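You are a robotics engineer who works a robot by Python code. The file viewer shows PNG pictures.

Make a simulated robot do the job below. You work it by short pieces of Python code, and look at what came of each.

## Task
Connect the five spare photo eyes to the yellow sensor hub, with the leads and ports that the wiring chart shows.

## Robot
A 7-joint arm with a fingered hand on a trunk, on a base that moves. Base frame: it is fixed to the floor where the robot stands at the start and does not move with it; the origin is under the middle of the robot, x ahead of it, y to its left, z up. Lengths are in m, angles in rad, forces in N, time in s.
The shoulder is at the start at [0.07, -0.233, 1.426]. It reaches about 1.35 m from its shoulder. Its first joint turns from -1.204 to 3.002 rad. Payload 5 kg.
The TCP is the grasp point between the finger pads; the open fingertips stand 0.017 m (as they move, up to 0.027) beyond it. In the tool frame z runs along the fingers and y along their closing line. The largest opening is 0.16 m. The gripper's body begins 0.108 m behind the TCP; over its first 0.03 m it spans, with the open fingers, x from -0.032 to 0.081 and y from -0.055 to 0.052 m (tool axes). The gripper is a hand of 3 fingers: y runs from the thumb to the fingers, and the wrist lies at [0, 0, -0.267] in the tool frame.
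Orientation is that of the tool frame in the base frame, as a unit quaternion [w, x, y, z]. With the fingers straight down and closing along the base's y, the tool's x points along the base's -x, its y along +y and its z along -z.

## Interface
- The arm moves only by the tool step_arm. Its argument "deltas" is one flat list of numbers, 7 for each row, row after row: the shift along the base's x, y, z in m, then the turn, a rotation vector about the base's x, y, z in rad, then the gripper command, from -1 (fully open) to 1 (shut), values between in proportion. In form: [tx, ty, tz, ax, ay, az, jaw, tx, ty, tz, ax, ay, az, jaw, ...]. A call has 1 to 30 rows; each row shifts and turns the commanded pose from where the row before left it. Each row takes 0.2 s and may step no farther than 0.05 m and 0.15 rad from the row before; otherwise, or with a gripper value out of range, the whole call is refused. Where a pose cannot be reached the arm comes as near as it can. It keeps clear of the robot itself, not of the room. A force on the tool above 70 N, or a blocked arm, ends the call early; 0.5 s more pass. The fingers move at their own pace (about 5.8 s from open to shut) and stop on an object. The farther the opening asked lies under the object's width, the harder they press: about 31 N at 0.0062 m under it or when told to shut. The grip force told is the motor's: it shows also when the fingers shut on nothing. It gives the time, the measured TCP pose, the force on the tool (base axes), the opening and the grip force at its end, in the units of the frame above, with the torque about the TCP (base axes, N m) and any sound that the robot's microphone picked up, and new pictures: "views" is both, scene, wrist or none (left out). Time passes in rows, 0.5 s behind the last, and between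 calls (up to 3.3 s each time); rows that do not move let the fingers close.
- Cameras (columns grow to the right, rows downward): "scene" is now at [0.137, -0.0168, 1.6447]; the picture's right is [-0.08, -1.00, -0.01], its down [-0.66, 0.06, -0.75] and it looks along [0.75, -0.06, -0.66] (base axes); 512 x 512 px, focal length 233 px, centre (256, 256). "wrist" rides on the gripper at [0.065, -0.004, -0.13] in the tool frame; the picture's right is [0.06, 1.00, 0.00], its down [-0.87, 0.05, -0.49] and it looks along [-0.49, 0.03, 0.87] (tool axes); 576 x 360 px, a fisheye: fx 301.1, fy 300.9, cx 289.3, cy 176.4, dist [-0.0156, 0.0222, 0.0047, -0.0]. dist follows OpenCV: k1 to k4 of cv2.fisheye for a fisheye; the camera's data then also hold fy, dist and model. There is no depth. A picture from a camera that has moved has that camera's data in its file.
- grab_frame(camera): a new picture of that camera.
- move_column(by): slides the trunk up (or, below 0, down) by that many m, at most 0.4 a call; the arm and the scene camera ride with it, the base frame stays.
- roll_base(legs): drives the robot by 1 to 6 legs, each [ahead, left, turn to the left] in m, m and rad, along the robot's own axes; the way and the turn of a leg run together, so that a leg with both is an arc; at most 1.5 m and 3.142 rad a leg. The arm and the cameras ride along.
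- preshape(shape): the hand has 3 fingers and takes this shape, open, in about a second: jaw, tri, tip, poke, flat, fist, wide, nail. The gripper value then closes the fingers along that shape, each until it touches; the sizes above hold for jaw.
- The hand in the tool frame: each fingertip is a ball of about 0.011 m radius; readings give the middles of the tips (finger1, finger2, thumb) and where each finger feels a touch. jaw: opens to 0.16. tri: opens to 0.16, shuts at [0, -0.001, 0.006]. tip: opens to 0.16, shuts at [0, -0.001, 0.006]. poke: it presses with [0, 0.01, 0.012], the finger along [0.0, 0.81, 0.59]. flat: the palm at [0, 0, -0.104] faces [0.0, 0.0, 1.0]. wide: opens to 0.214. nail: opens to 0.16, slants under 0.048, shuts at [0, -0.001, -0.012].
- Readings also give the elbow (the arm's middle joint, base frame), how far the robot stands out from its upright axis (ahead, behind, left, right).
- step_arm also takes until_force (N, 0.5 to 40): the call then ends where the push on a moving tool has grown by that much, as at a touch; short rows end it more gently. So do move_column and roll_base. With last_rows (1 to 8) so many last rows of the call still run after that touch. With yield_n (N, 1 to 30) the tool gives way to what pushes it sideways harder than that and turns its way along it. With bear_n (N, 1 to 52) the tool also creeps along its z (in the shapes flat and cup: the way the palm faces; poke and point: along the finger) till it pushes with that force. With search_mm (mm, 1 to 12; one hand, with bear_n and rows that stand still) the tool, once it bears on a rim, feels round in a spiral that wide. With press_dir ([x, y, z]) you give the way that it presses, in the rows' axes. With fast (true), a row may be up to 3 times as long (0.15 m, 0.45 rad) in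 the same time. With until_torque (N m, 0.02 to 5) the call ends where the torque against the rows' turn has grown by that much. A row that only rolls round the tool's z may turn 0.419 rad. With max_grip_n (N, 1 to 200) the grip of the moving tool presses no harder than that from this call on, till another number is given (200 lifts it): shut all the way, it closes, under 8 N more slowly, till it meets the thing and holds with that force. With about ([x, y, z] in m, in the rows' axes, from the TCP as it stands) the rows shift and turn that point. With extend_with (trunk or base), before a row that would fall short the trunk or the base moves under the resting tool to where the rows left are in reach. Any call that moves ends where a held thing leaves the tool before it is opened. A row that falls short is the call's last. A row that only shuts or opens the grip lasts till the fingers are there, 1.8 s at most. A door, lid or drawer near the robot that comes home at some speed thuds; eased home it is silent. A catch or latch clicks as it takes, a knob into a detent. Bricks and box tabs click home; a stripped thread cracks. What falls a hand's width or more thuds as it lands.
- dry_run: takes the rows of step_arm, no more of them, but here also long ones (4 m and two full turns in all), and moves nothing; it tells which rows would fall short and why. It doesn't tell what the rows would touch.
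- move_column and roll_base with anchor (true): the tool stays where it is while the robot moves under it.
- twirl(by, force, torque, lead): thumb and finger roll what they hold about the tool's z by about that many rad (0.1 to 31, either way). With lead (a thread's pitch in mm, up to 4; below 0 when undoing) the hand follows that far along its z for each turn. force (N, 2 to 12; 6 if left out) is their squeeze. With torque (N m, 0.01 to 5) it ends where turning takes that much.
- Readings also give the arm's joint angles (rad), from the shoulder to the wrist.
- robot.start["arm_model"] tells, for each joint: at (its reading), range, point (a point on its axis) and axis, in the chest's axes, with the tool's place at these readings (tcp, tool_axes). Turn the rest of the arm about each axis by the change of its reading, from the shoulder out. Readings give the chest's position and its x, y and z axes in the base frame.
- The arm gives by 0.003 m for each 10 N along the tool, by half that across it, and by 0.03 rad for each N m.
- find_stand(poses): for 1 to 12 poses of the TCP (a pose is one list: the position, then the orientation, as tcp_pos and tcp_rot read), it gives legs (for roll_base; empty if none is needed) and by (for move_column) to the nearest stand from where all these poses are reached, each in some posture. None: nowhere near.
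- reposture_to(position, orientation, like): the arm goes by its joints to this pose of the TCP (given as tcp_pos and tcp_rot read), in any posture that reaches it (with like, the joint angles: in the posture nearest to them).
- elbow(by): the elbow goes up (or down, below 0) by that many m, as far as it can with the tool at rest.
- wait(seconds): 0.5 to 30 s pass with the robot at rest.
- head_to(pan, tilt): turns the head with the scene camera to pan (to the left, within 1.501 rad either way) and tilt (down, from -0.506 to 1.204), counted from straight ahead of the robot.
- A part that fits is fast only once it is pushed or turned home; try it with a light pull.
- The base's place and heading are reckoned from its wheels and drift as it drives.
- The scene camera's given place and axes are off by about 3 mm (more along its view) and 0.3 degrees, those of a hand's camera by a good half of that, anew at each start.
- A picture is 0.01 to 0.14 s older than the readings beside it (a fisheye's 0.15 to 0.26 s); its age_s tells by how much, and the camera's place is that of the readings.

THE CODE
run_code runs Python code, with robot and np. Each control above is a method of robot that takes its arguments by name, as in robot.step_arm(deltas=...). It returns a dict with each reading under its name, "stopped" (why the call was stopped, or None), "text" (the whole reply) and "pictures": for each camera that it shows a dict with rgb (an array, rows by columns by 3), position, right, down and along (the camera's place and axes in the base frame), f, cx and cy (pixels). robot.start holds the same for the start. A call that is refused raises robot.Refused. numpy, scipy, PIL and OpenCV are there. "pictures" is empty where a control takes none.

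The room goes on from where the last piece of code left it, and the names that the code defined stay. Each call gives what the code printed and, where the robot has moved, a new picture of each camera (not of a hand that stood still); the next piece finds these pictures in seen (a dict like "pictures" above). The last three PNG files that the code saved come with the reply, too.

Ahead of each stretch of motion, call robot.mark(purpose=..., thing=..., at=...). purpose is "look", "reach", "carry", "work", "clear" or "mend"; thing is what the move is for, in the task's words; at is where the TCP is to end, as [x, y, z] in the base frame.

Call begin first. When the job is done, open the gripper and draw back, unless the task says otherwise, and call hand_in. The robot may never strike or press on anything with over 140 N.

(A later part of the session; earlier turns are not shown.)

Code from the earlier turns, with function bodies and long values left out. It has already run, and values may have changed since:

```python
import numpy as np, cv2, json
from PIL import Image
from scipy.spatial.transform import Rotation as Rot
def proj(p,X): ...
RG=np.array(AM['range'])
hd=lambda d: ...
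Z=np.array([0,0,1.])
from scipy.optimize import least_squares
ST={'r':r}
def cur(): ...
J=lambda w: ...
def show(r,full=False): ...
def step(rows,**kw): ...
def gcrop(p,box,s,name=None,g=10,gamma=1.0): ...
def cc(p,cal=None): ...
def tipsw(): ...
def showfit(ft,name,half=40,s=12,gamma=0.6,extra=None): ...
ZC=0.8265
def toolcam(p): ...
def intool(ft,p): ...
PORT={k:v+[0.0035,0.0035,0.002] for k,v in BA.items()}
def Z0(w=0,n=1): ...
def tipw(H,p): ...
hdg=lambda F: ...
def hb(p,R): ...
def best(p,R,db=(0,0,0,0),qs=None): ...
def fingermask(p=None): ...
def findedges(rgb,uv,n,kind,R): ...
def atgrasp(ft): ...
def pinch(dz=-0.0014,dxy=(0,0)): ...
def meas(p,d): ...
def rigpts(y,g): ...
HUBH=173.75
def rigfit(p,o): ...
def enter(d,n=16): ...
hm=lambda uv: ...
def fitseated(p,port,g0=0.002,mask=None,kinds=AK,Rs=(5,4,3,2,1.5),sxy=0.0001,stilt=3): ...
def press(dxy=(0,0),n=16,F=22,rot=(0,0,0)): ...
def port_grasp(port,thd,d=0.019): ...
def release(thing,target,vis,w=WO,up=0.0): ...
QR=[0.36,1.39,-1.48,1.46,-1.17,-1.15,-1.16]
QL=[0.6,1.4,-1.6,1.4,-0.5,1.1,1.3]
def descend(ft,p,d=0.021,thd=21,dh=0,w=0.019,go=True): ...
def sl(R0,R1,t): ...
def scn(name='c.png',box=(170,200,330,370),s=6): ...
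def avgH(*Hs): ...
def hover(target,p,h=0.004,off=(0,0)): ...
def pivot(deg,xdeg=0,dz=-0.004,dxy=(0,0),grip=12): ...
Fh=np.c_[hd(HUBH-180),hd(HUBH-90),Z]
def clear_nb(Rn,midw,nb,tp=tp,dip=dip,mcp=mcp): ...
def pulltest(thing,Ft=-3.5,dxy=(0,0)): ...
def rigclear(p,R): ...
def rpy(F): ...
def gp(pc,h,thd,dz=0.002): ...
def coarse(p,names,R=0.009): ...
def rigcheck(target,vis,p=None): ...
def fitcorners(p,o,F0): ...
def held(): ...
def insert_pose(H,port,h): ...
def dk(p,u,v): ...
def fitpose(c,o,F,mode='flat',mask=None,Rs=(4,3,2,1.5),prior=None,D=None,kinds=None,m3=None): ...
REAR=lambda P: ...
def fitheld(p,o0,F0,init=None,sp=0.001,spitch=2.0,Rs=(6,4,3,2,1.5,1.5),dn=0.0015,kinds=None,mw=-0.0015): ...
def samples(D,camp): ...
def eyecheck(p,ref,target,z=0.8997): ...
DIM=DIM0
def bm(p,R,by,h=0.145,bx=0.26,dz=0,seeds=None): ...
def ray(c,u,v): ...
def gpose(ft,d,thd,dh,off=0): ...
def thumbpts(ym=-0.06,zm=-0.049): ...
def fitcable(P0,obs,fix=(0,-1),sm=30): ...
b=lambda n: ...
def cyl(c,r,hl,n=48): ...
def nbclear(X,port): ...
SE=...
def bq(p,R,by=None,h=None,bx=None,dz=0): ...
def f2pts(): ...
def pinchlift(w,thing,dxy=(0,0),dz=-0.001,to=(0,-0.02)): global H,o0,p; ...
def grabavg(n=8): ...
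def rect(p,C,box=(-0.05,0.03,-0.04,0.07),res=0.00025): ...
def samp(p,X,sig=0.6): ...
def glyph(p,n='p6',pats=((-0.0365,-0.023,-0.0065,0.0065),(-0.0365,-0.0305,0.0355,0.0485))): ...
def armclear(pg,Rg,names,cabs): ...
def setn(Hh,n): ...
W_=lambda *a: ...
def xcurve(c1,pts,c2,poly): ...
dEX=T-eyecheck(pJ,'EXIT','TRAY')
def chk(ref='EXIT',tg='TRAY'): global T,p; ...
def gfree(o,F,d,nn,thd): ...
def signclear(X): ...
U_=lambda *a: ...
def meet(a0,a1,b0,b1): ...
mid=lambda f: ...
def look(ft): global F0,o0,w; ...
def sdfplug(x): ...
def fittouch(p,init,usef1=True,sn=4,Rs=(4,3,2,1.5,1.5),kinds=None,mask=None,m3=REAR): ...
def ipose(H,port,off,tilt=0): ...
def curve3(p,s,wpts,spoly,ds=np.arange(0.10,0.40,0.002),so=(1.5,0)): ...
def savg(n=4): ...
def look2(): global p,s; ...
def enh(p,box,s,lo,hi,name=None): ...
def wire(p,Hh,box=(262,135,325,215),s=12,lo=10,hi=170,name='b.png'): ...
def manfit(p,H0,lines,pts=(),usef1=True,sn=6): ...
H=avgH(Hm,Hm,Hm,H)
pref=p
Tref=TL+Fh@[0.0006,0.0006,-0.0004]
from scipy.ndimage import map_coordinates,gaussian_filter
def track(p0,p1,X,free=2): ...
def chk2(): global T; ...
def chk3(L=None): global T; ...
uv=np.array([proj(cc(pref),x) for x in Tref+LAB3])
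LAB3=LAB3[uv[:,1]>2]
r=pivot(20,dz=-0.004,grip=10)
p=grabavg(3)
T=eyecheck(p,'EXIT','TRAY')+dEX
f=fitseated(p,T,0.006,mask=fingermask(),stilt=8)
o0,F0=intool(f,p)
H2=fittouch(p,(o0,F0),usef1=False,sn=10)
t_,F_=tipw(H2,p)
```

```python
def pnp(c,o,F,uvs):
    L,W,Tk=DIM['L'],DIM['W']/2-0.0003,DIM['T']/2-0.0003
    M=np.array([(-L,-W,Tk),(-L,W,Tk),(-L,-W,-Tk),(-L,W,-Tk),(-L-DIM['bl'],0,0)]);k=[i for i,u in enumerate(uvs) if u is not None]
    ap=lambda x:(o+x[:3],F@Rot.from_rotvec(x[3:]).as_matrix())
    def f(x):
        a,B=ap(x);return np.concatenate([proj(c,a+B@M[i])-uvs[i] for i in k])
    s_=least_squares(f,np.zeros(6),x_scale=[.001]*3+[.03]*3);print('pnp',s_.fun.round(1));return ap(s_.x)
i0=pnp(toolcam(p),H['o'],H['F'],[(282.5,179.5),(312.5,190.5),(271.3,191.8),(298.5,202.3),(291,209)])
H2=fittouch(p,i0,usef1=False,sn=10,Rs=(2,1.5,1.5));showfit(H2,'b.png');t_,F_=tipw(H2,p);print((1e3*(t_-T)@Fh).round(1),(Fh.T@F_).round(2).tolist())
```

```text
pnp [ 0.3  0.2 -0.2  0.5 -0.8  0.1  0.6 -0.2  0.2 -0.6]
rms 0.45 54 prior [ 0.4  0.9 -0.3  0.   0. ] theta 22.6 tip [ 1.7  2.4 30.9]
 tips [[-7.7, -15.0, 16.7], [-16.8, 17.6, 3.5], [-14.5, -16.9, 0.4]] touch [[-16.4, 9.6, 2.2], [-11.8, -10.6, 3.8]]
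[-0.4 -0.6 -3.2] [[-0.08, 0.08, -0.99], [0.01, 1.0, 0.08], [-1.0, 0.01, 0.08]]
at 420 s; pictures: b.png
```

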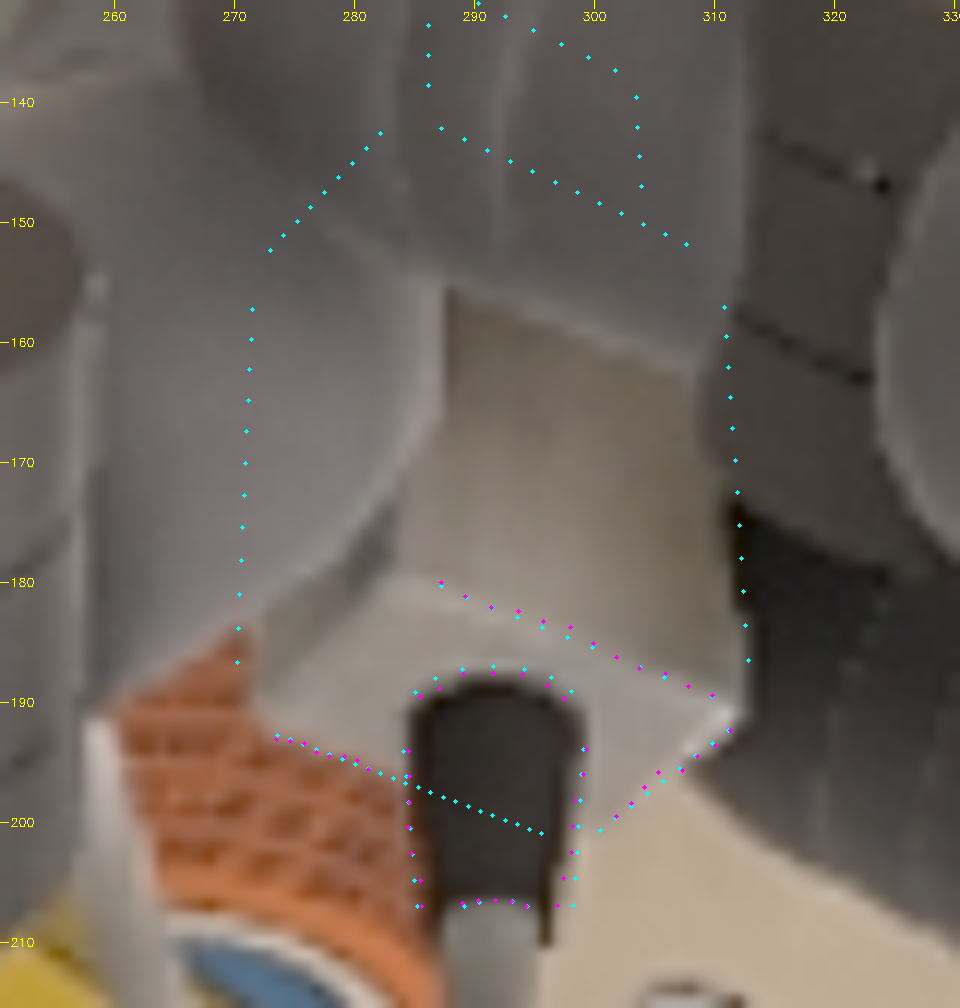

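```python
H=H2
p_,R_=cur();tp=np.array(ST['r']['fingertips']);ab=R_@((tp[1]+tp[2])/2);rv=np.radians(9)*hd(HUBH-90)+np.radians(4)*Z
r=step([[*(Fh@[-0.0005,0,-0.0004]),*(rv/5),1]]*5,about=ab.tolist(),max_grip_n=12,until_force=15);show(r)
r=step([[0,0,0,0,0,0,1]]*2+[[0,0,-0.0012,0,0,0,1]]*14,max_grip_n=200,until_force=16);show(r)
p=grabavg(3);T=eyecheck(p,'EXIT','TRAY')+dEX;print((1e3*(tipsw()-T)@Fh).round(1).tolist());gcrop(p,(200,20,440,260),4,'a.png',g=20,gamma=0.7);wire(p,H,name='b.png')
```

```text
t: 421.0; stopped: None; tcp_pos: [0.8979, -0.5177, 0.9259]; tcp_rot: [0.078, -0.185, 0.976, 0.089]; wrist_force: [-0.5, 0.7, 5.2]; moment: [-0.04, -0.11, -0.06]; width: 0.0026; finger_force: 12.2; joint angles: [1.398, 1.567, -1.969, 1.491, -0.857, 0.227, -0.264]; elbow: [0.49, -0.5466, 1.5128]; fingertips: [[0.015, -0.002, 0.0042], [-0.0145, 0.0203, 0.007], [-0.0004, -0.0112, 0.0026]]; touch: [None, [-0.0118, 0.0132, 0.0065], [0.0008, -0.0046, 0.0047]]; joints allow a turn about the tool's z of: [3.142, -2.618]
t: 424.1; stopped: stopped in row 13: the force on the tool changed by as much as was asked; the commanded pose now lies on the row's line, as far along as the tool got; tcp_pos: [0.8984, -0.5187, 0.9207]; tcp_rot: [0.076, -0.186, 0.975, 0.09]; wrist_force: [-0.1, -0.9, 3.1]; moment: [0.03, -0.03, 0.03]; width: 0.0035; finger_force: 31.0; joint angles: [1.384, 1.56, -1.967, 1.484, -0.848, 0.232, -0.264]; elbow: [0.491, -0.5462, 1.5096]; fingertips: [[0.015, -0.0028, 0.0034], [-0.0145, 0.0203, 0.007], [0.0, -0.01, 0.0029]]; touch: [None, [-0.0119, 0.0142, 0.0062], [0.0013, -0.0043, 0.0043]]; joints allow a turn about the tool's z of: [3.142, -2.618]; stopped in row 13: the force on the tool changed by as much as was asked; the commanded pose now lies on the row's line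, as far along as the tool got
(np.float64(13.0), np.float64(9.0), 0.07) port [ 0.9064 -0.5084  0.8997] tip-port [-7.2 -1.4 -9.8]
[[-17.2, -19.1, 14.6], [-2.0, 14.9, 19.8], [-0.7, -18.7, 16.7]]
at 424 s; pictures: scene, wrist, a.png, b.png
```

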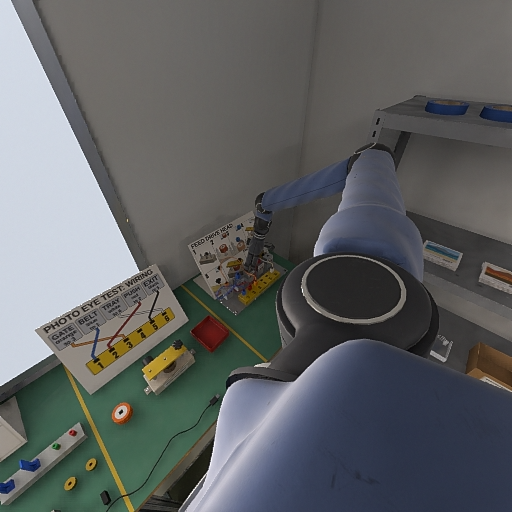

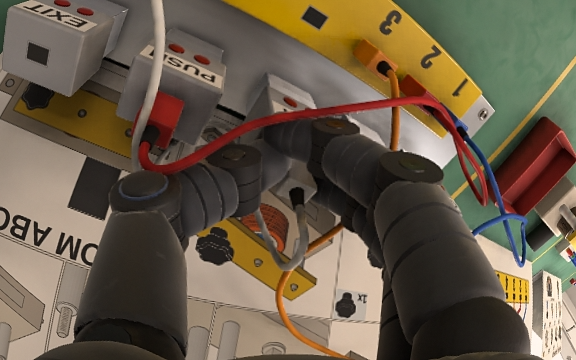

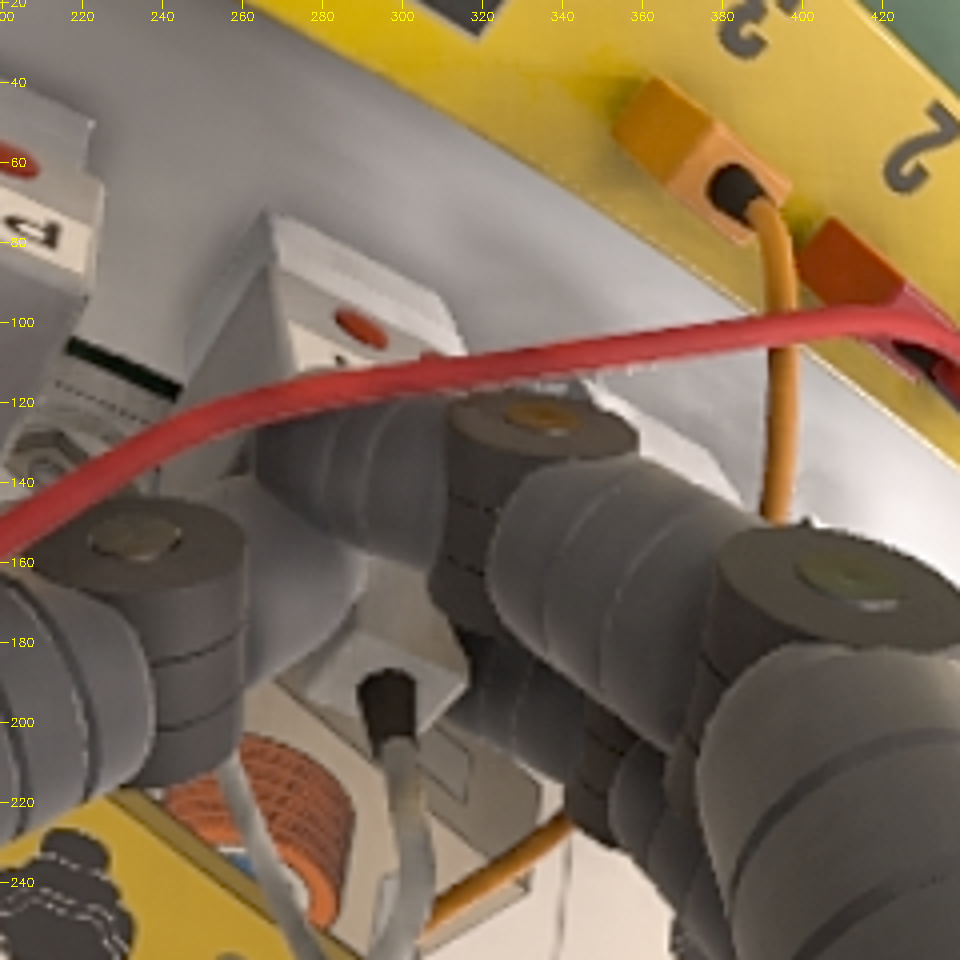

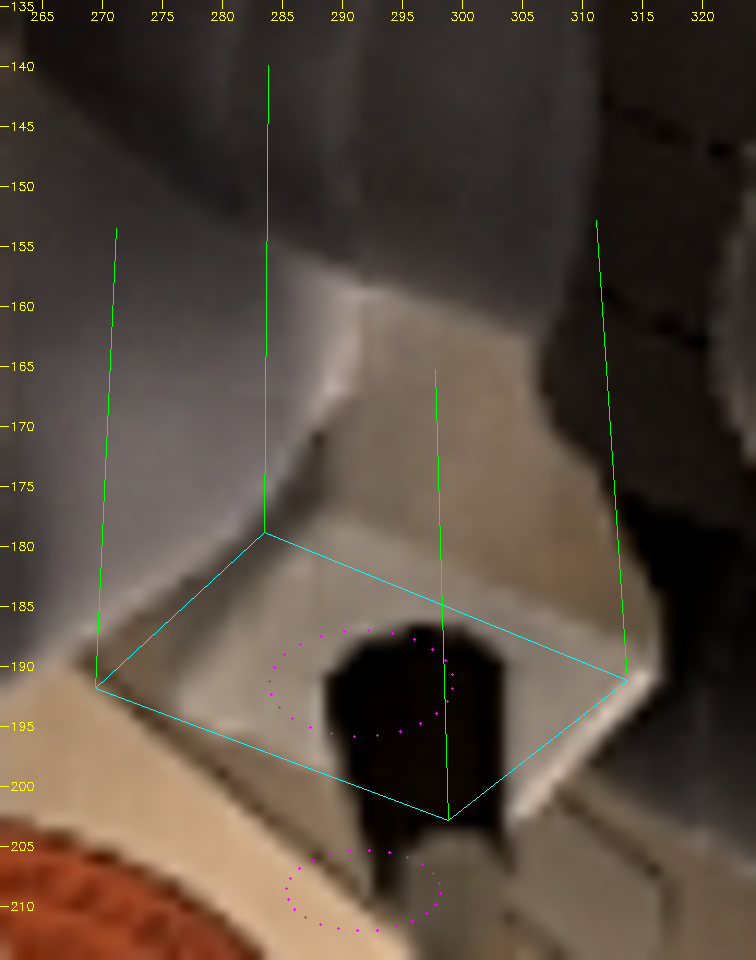

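```python
i0=pnp(toolcam(p),H['o'],H['F'],[(287.8,177.5),(316.5,190),(276,193),(302.5,204.5),(298,205.5)])
H2=fittouch(p,i0,usef1=False,sn=20,Rs=(2,1.5,1.5));showfit(H2,'b.png');t_,F_=tipw(H2,p);print((1e3*(t_-T)@Fh).round(1),(Fh.T@F_).round(2).tolist())
t_,F_=tipw(dict(o=i0[0],F=i0[1]),p);print((1e3*(t_-T)@Fh).round(1),(Fh.T@F_).round(2).tolist())
```

```text
pnp [ 0.5  0.  -0.3 -0.  -0.5  0.1  0.4 -0.1 -0.1 -0.1]
rms 0.39 55 prior [ 0.1  0.6 -0.8  0.   0. ] theta 13.6 tip [-3.8  1.3 30.7]
 tips [[-10.2, -17.9, 17.3], [-15.4, 16.6, 3.2], [-12.9, -17.1, 0.9]] touch [[-14.9, 9.9, 2.5], [-11.9, -12.5, 4.7]]
[-0.6 -0.3 -8.7] [[-0.03, 0.03, -1.0], [0.02, 1.0, 0.03], [-1.0, 0.02, 0.03]]
[  4.3   5.1 -15.2] [[-0.02, 0.01, -1.0], [0.05, 1.0, 0.01], [-1.0, 0.05, 0.02]]
at 424 s; pictures: b.png
```

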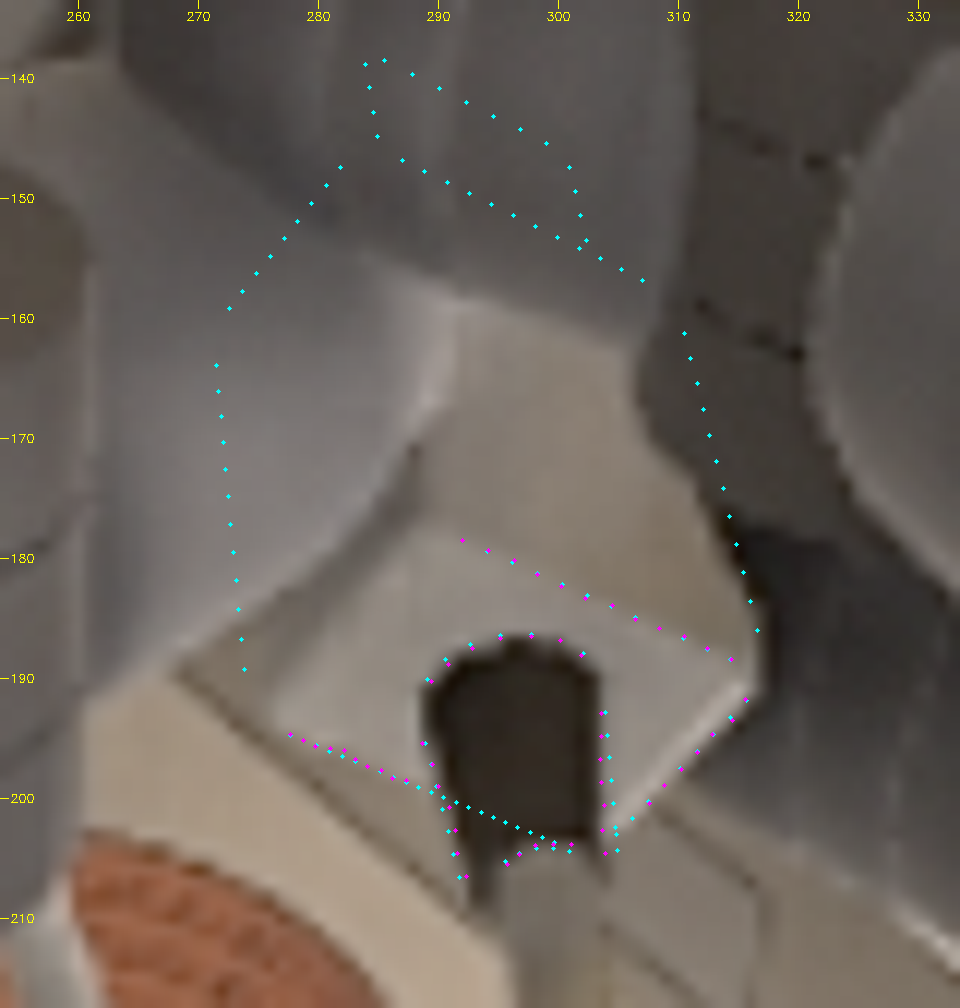

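```python
H=H2
r=press((0.0,0.0005),n=12,F=24)
p=grabavg(3);T=eyecheck(p,'EXIT','TRAY')+dEX;print((1e3*(tipsw()-T)@Fh).round(1).tolist())
H2=fittouch(p,(H['o'],H['F']),usef1=False,sn=20,Rs=(4,3,2,1.5,1.5));showfit(H2,'b.png');t_,F_=tipw(H2,p);print((1e3*(t_-T)@Fh).round(1),(Fh.T@F_).round(2).tolist())
```

```text
t: 426.8; stopped: stopped in row 11: the force on the tool changed by as much as was asked; the commanded pose now lies on the row's line, as far along as the tool got; tcp_pos: [0.8987, -0.5186, 0.9204]; tcp_rot: [0.078, -0.187, 0.975, 0.088]; wrist_force: [0.0, -2.6, 2.9]; moment: [-0.02, -0.02, -0.03]; width: 0.0034; finger_force: 31.1; joint angles: [1.375, 1.562, -1.958, 1.487, -0.845, 0.225, -0.262]; elbow: [0.4911, -0.5463, 1.5088]; fingertips: [[0.015, -0.0028, 0.0034], [-0.0145, 0.0203, 0.007], [0.0002, -0.0093, 0.0023]]; touch: [None, [-0.0124, 0.0138, 0.0052], [0.0005, -0.0039, 0.0037]]; joints allow a turn about the tool's z of: [3.142, -2.618]; heard: snap; stopped in row 11: the force on the tool changed by as much as was asked; the commanded pose now lies on the row's line, as far along as the tool got
(np.float64(12.9), np.float64(8.9), 0.13) port [ 0.9057 -0.5083  0.8997] tip-port [ -0.8  -1.4 -10.2]
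[[-16.1, -19.0, 14.2], [-1.0, 15.0, 19.5], [-0.2, -18.3, 17.1]]
rms 0.57 50 prior [0.1 0.5 0.3 0.  0. ] theta 12.4 tip [-7.2 -2.1 27.7]
 tips [[-9.7, -16.1, 18.8], [-13.2, 18.2, 3.9], [-10.8, -15.0, 2.7]] touch [[-13.5, 11.3, 2.6], [-10.4, -10.2, 5.5]]
[ 4.8 -3.2 -7.2] [[0.11, 0.02, -0.99], [-0.0, 1.0, 0.02], [-0.99, 0.0, -0.11]]
at 427 s; pictures: scene, wrist, b.png
```

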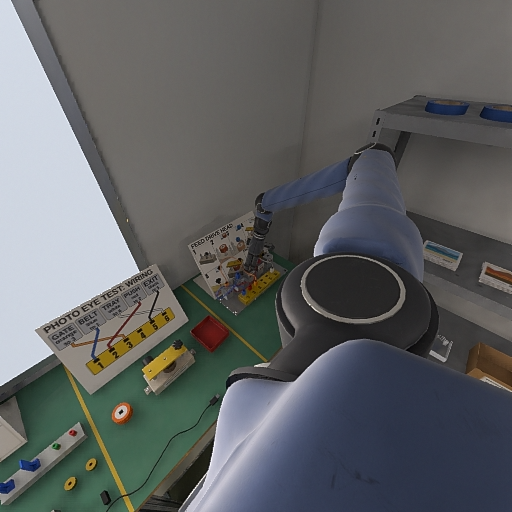

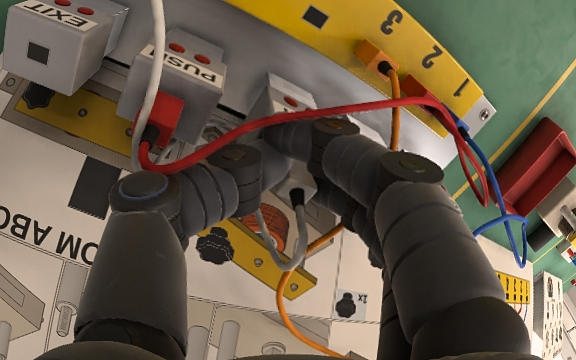

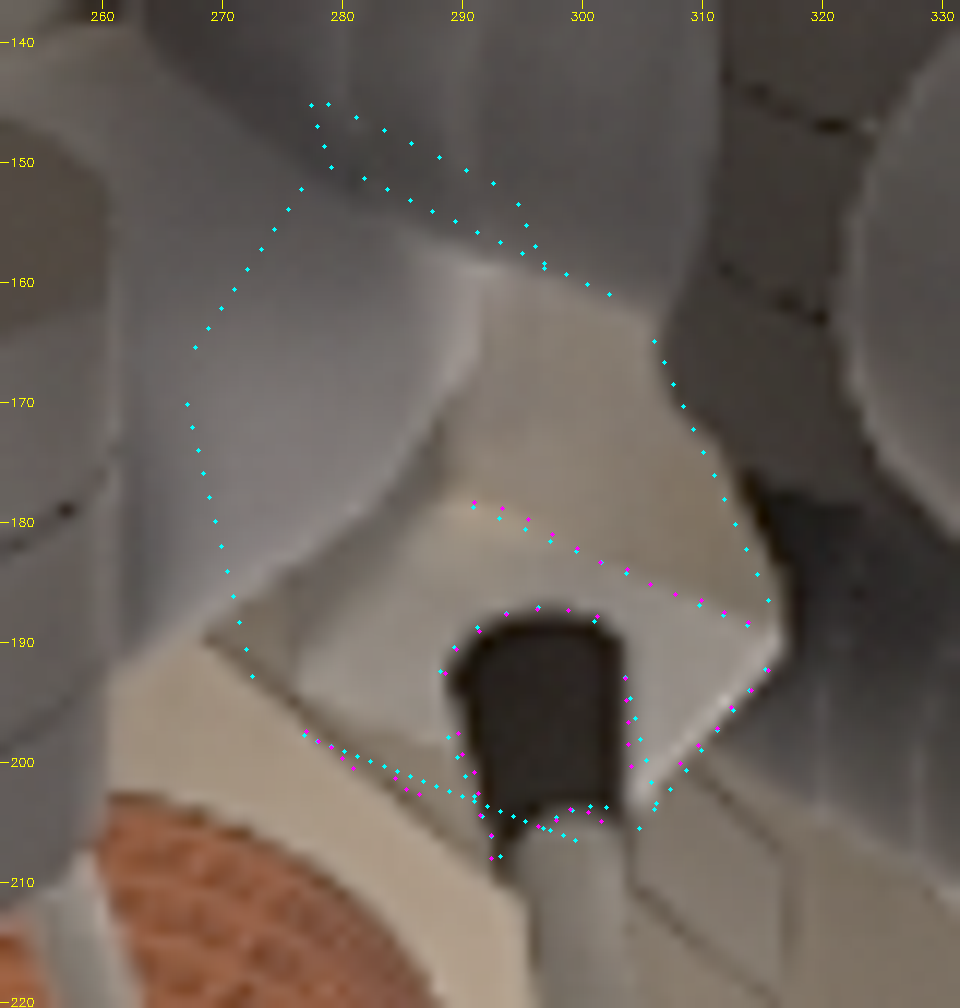

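```python
print(pulltest('white lead plug in TRAY'));show(ST['r'])
p=grabavg(3);T=eyecheck(p,'EXIT','TRAY')+dEX;print((1e3*(tipsw()-T)@Fh).round(1).tolist())
f=fitseated(p,T,0.0,mask=fingermask(),Rs=(2,1.5,1.5));showfit(f,'a.png');
```

```text
[3.1, -2.6, -7.1] 0.001 None
True
t: 427.3; stopped: None; tcp_pos: [0.8982, -0.5168, 0.9214]; tcp_rot: [0.075, -0.185, 0.976, 0.09]; wrist_force: [3.1, -2.6, -7.1]; moment: [-0.13, -0.02, -0.04]; width: 0.0033; finger_force: 31.1; joint angles: [1.377, 1.564, -1.955, 1.489, -0.853, 0.229, -0.26]; elbow: [0.4882, -0.5457, 1.513]; fingertips: [[0.015, -0.0028, 0.0034], [-0.0145, 0.0203, 0.007], [0.0001, -0.0098, 0.003]]; touch: [None, [-0.0119, 0.0145, 0.0062], [-0.0002, -0.0034, 0.0045]]; joints allow a turn about the tool's z of: [3.142, -2.618]
(np.float64(13.0), np.float64(9.0), 0.1) port [ 0.9072 -0.5082  0.8997] tip-port [-2.5  0.5 -8.3]
[[-18.4, -17.5, 15.3], [-3.1, 16.5, 20.5], [-2.1, -17.0, 17.3]]
gap mm -0.4 pinch off xy [-0.4 -0.4] roll,pitch,yaw [5.7 1.1 1.1] rms 0.2 25
at 427 s; pictures: scene, wrist, a.png
```

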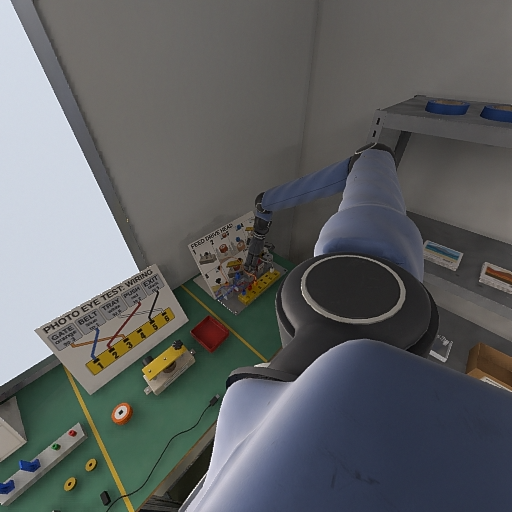

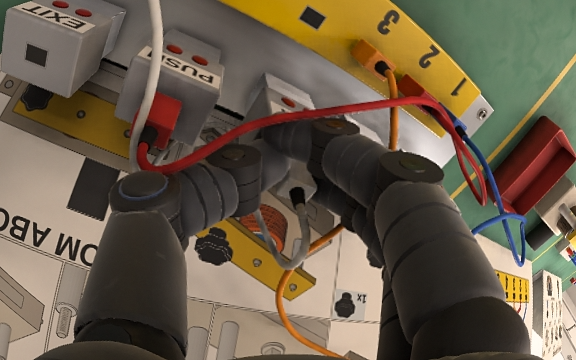

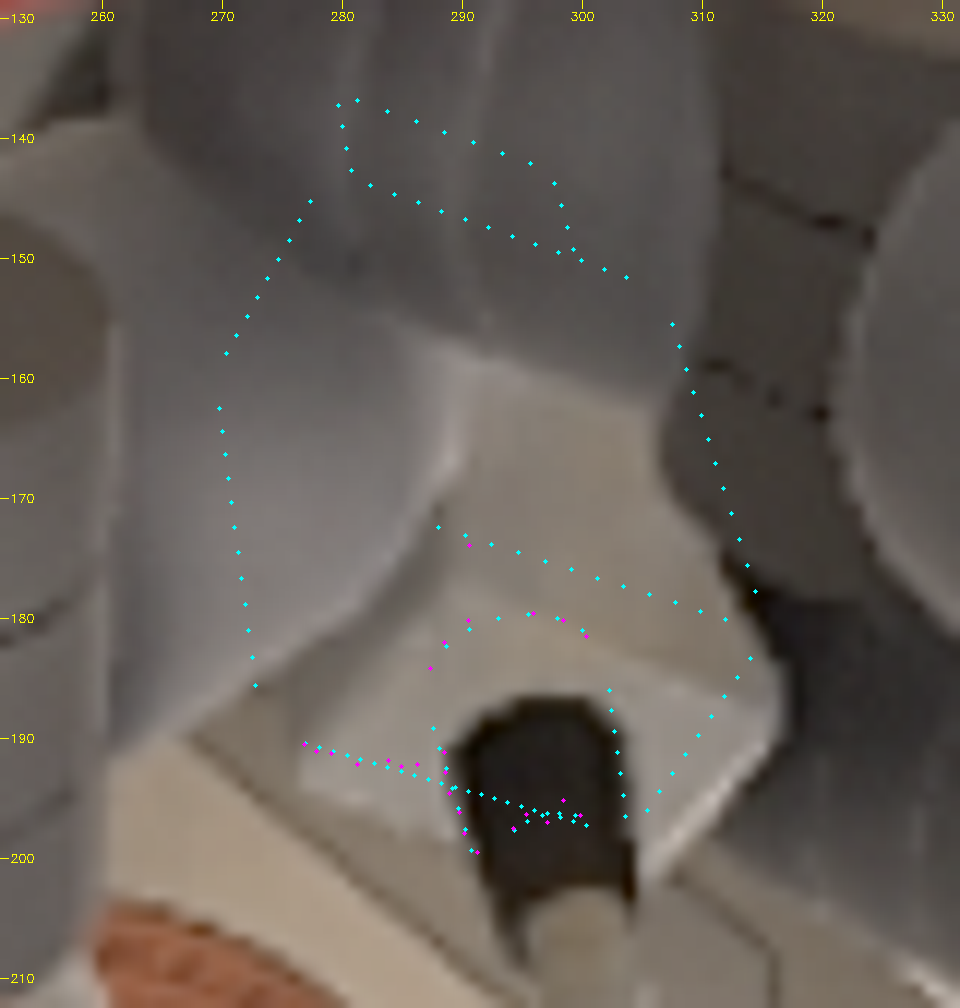

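```python
robot.mark(purpose='clear',thing='white lead plug in TRAY',at=(cur()[0]+[-0.02,0,0.12]).tolist())
r=step([[0.0005,0,-0.002,0,0,0,1],[0,0,0,0,0,0,J(0.021)],[0,0,0.004,0,0,0,J(0.021)],[0,0,0.006,0,0,0,J(0.021)],[0,0,0.006,0,0,0,J(0.021)]]);show(r)
p=grabavg(6);T=eyecheck(p,'EXIT','TRAY')+dEX;gcrop(p,(240,110,360,230),8,'b.png',g=10,gamma=0.7)
f=fitseated(p,T,0.002,mask=fingermask());showfit(f,'a.png');
```

```text
t: 429.3; stopped: None; tcp_pos: [0.8994, -0.5163, 0.9354]; tcp_rot: [0.076, -0.187, 0.975, 0.091]; wrist_force: [0.4, 0.4, 0.0]; moment: [0.04, 0.02, -0.02]; width: 0.0201; finger_force: 0.0; joint angles: [1.388, 1.576, -1.932, 1.499, -0.888, 0.229, -0.267]; elbow: [0.4846, -0.5508, 1.5137]; fingertips: [[0.0157, 0.0215, 0.007], [-0.0156, 0.0206, 0.0059], [-0.0001, -0.0231, 0.0054]]; joints allow a turn about the tool's z of: [3.142, -2.618]
(np.float64(12.9), np.float64(9.0), 0.12) port [ 0.9068 -0.5073  0.8997] tip-port [-0.8  0.5  6.3]
gap mm 1.9 pinch off xy [ 0.5 -0.8] roll,pitch,yaw [ 1.1 -1.   2. ] rms 0.38 97
at 429 s; pictures: scene, wrist, b.png, a.png
```

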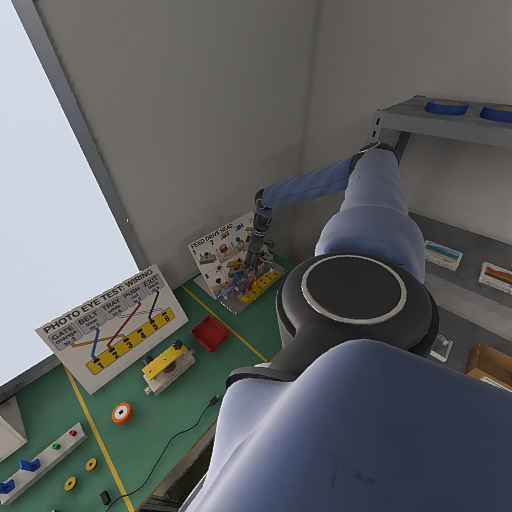

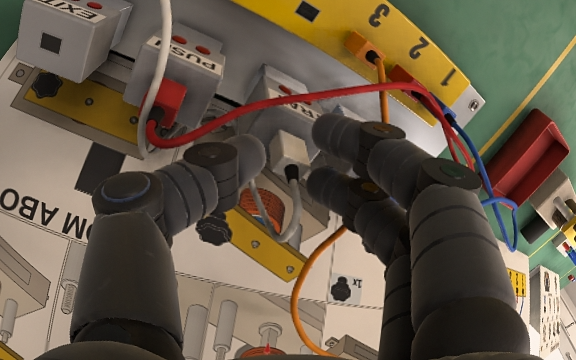

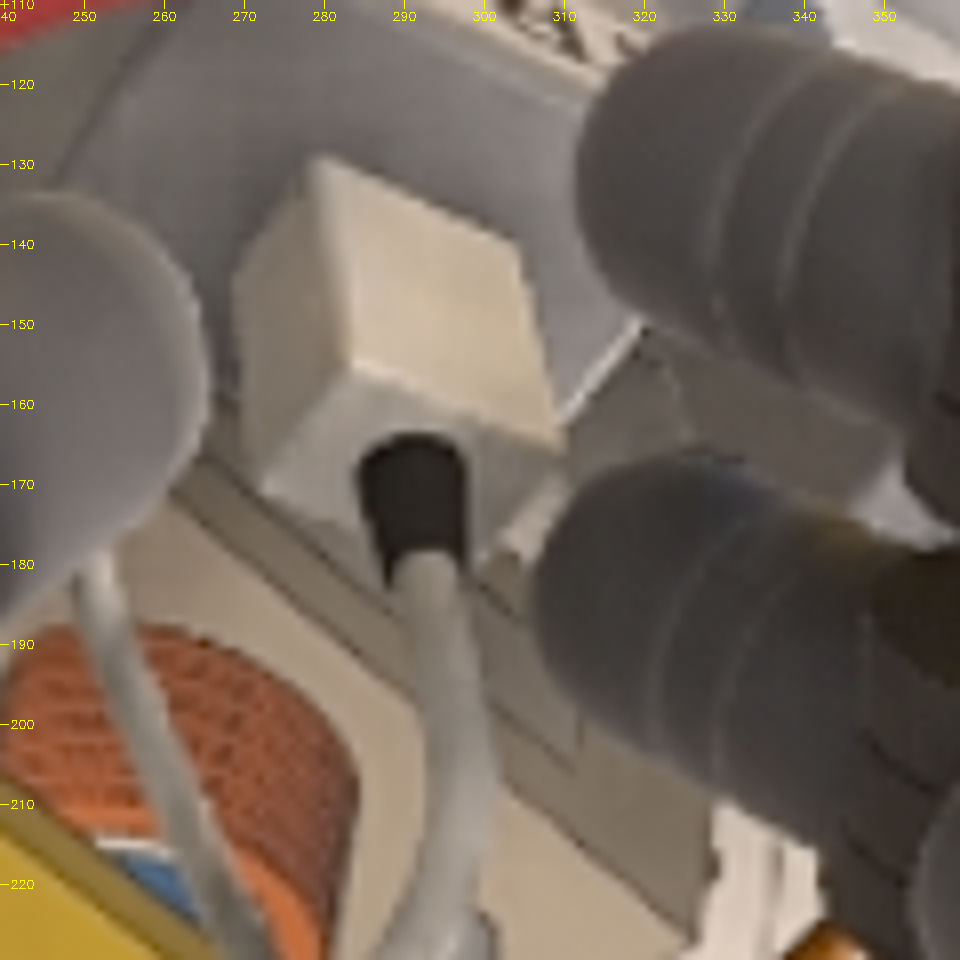

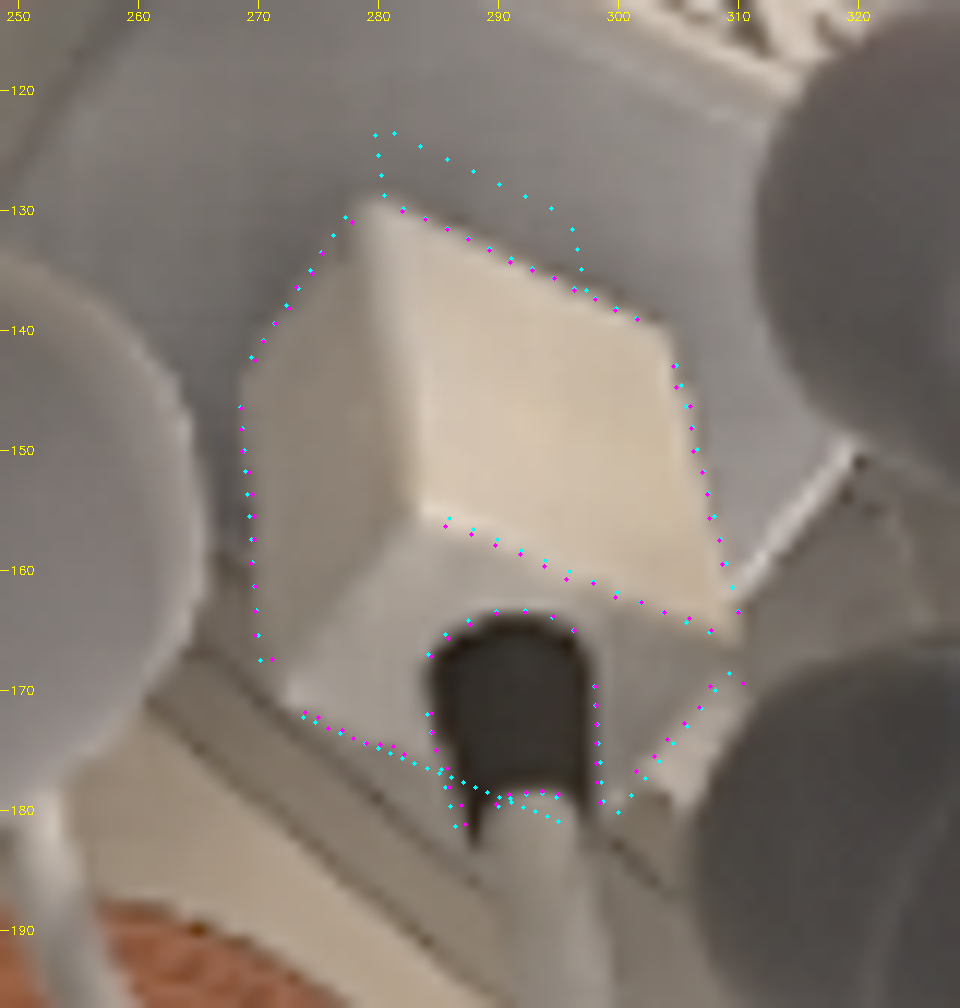

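```python
P_save=dict(PORT)
try:
    rigcheck('TRAY',('EXIT','p4'),p);print(PORT['TRAY']-T)
    for n in ('TRAY','PUSH','p3'): f=fitseated(p,PORT[n],0.001,mask=fingermask() if n=='TRAY' else None)
except Exception as e: print(e)
def ortho(p,T,name,z=0,s=16,half=30):
    c=cc(p);xs=np.arange(-half,half,1/4);g=np.array([[proj(c,T+Fh@np.array([x,y,z])/1e3) for y in xs[::8].tolist()+[half]] for x in xs[::8].tolist()+[half]])
    n=2*half*s;ii=np.linspace(0,g.shape[0]-1,n,endpoint=False);I,Jj=np.meshgrid(ii,ii,indexing='ij')
    mu=map_coordinates(g[...,0],[I,Jj],order=1).astype(np.float32);mv=map_coordinates(g[...,1],[I,Jj],order=1).astype(np.float32)
    im=cv2.remap((255*(p['rgb']/255.)**0.7).astype(np.uint8),mu,mv,cv2.INTER_CUBIC)
    for hx,hy,col in ((15.5,23.5,(0,255,0)),(4.55,6.55,(0,255,255)),(6.4,9,(255,0,255))):
        cv2.rectangle(im,(int((half-hy)*s),int((half-hx)*s)),(int((half+hy)*s),int((half+hx)*s)),col,1)
    Image.fromarray(im).save(name)
ortho(pref,Tref,'a.png');ortho(p,T,'b.png')
```

```text
rig [  0.8374  -0.5003   0.8559 174.1921] 0.33 ['EXIT', 'p4'] tip-port mm [-0.2  0.5  6.3] rot [ 1.3  2.  -1.9]
[ 0.0006  0.0003 -0.    ]
gap mm 1.0 pinch off xy [ 0.5 -0.6] roll,pitch,yaw [ 1.4 -1.2  1.7] rms 0.31 96
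gap mm -0.2 pinch off xy [ 0.4 -0.2] roll,pitch,yaw [-1.1 -0.9  0.2] rms 0.57 95
gap mm -6.9 pinch off xy [0.4 1.6] roll,pitch,yaw [-0.8 -0.4 -6.9] rms 0.48 102
at 429 s; pictures: a.png, b.png
```

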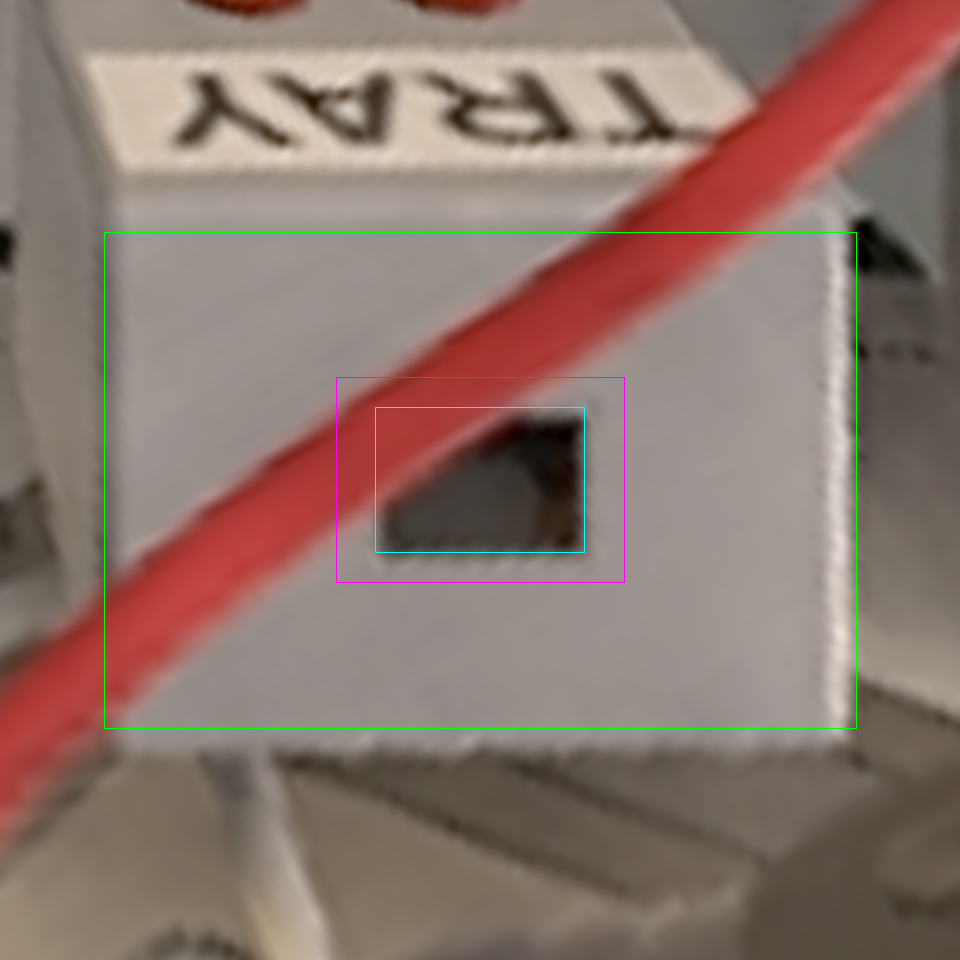

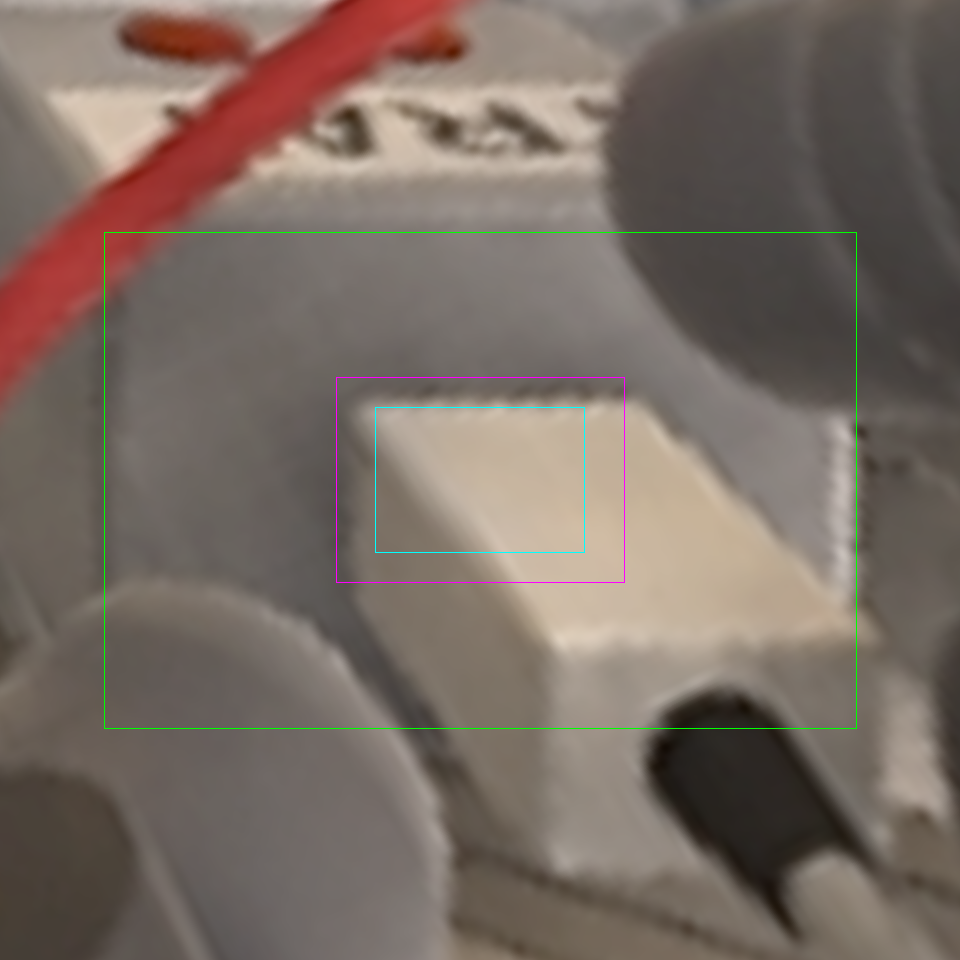

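```python
robot.mark(purpose='look',thing='black lead',at=cur()[0].tolist())
r=robot.head_to(pan=-0.35,tilt=0.95);ST['r']=r;s=savg(6)
Image.fromarray(s['rgb']).resize((1024,1024),Image.BICUBIC).save('c.png')
for X,n in (((0.651,0.01,ZC),'a.png'),((0.705,0.45,ZC),'b.png')):
    u,v=np.round(proj(s,np.array(X))).astype(int);print(u,v);gcrop(s,(u-45,v-45,u+45,v+45),10,n,gamma=0.6)
print(r['robot x, y, heading'],QR,QL,SE,RG)
```

```text
293 329
178 337
[0.2631, 0.22, 0.157] [0.36, 1.39, -1.48, 1.46, -1.17, -1.15, -1.16] [0.6, 1.4, -1.6, 1.4, -0.5, 1.1, 1.3] [[0.36, 1.39, -1.48, 1.46, -1.17, -1.15, -1.16], [0.6, 1.4, -1.6, 1.4, -0.5, 1.1, 1.3], None, [0.8, 1.4, -1.6, 1.2, 0.5, 1.5, 2.0], [0.8, 1.4, -1.6, 1.2, 0.0, -1.5, -2.5], [0.8, 1.4, -1.6, 1.2, 0.5, -1.5, 2.5], [0.8, 1.4, -1.6, 1.2, -1.0, 1.5, 2.5], [0.8, 1.4, -1.6, 1.2, -1.0, 1.5, -2.5]] [[-1.1519  2.9671]
 [-0.4014  2.5656]
 [-2.5656  2.5656]
 [ 0.0349  2.5133]
 [-1.4661  1.4661]
 [-2.0071  2.0071]
 [-3.002   3.002 ]]
at 431 s; pictures: scene, wrist, c.png, a.png, b.png
```

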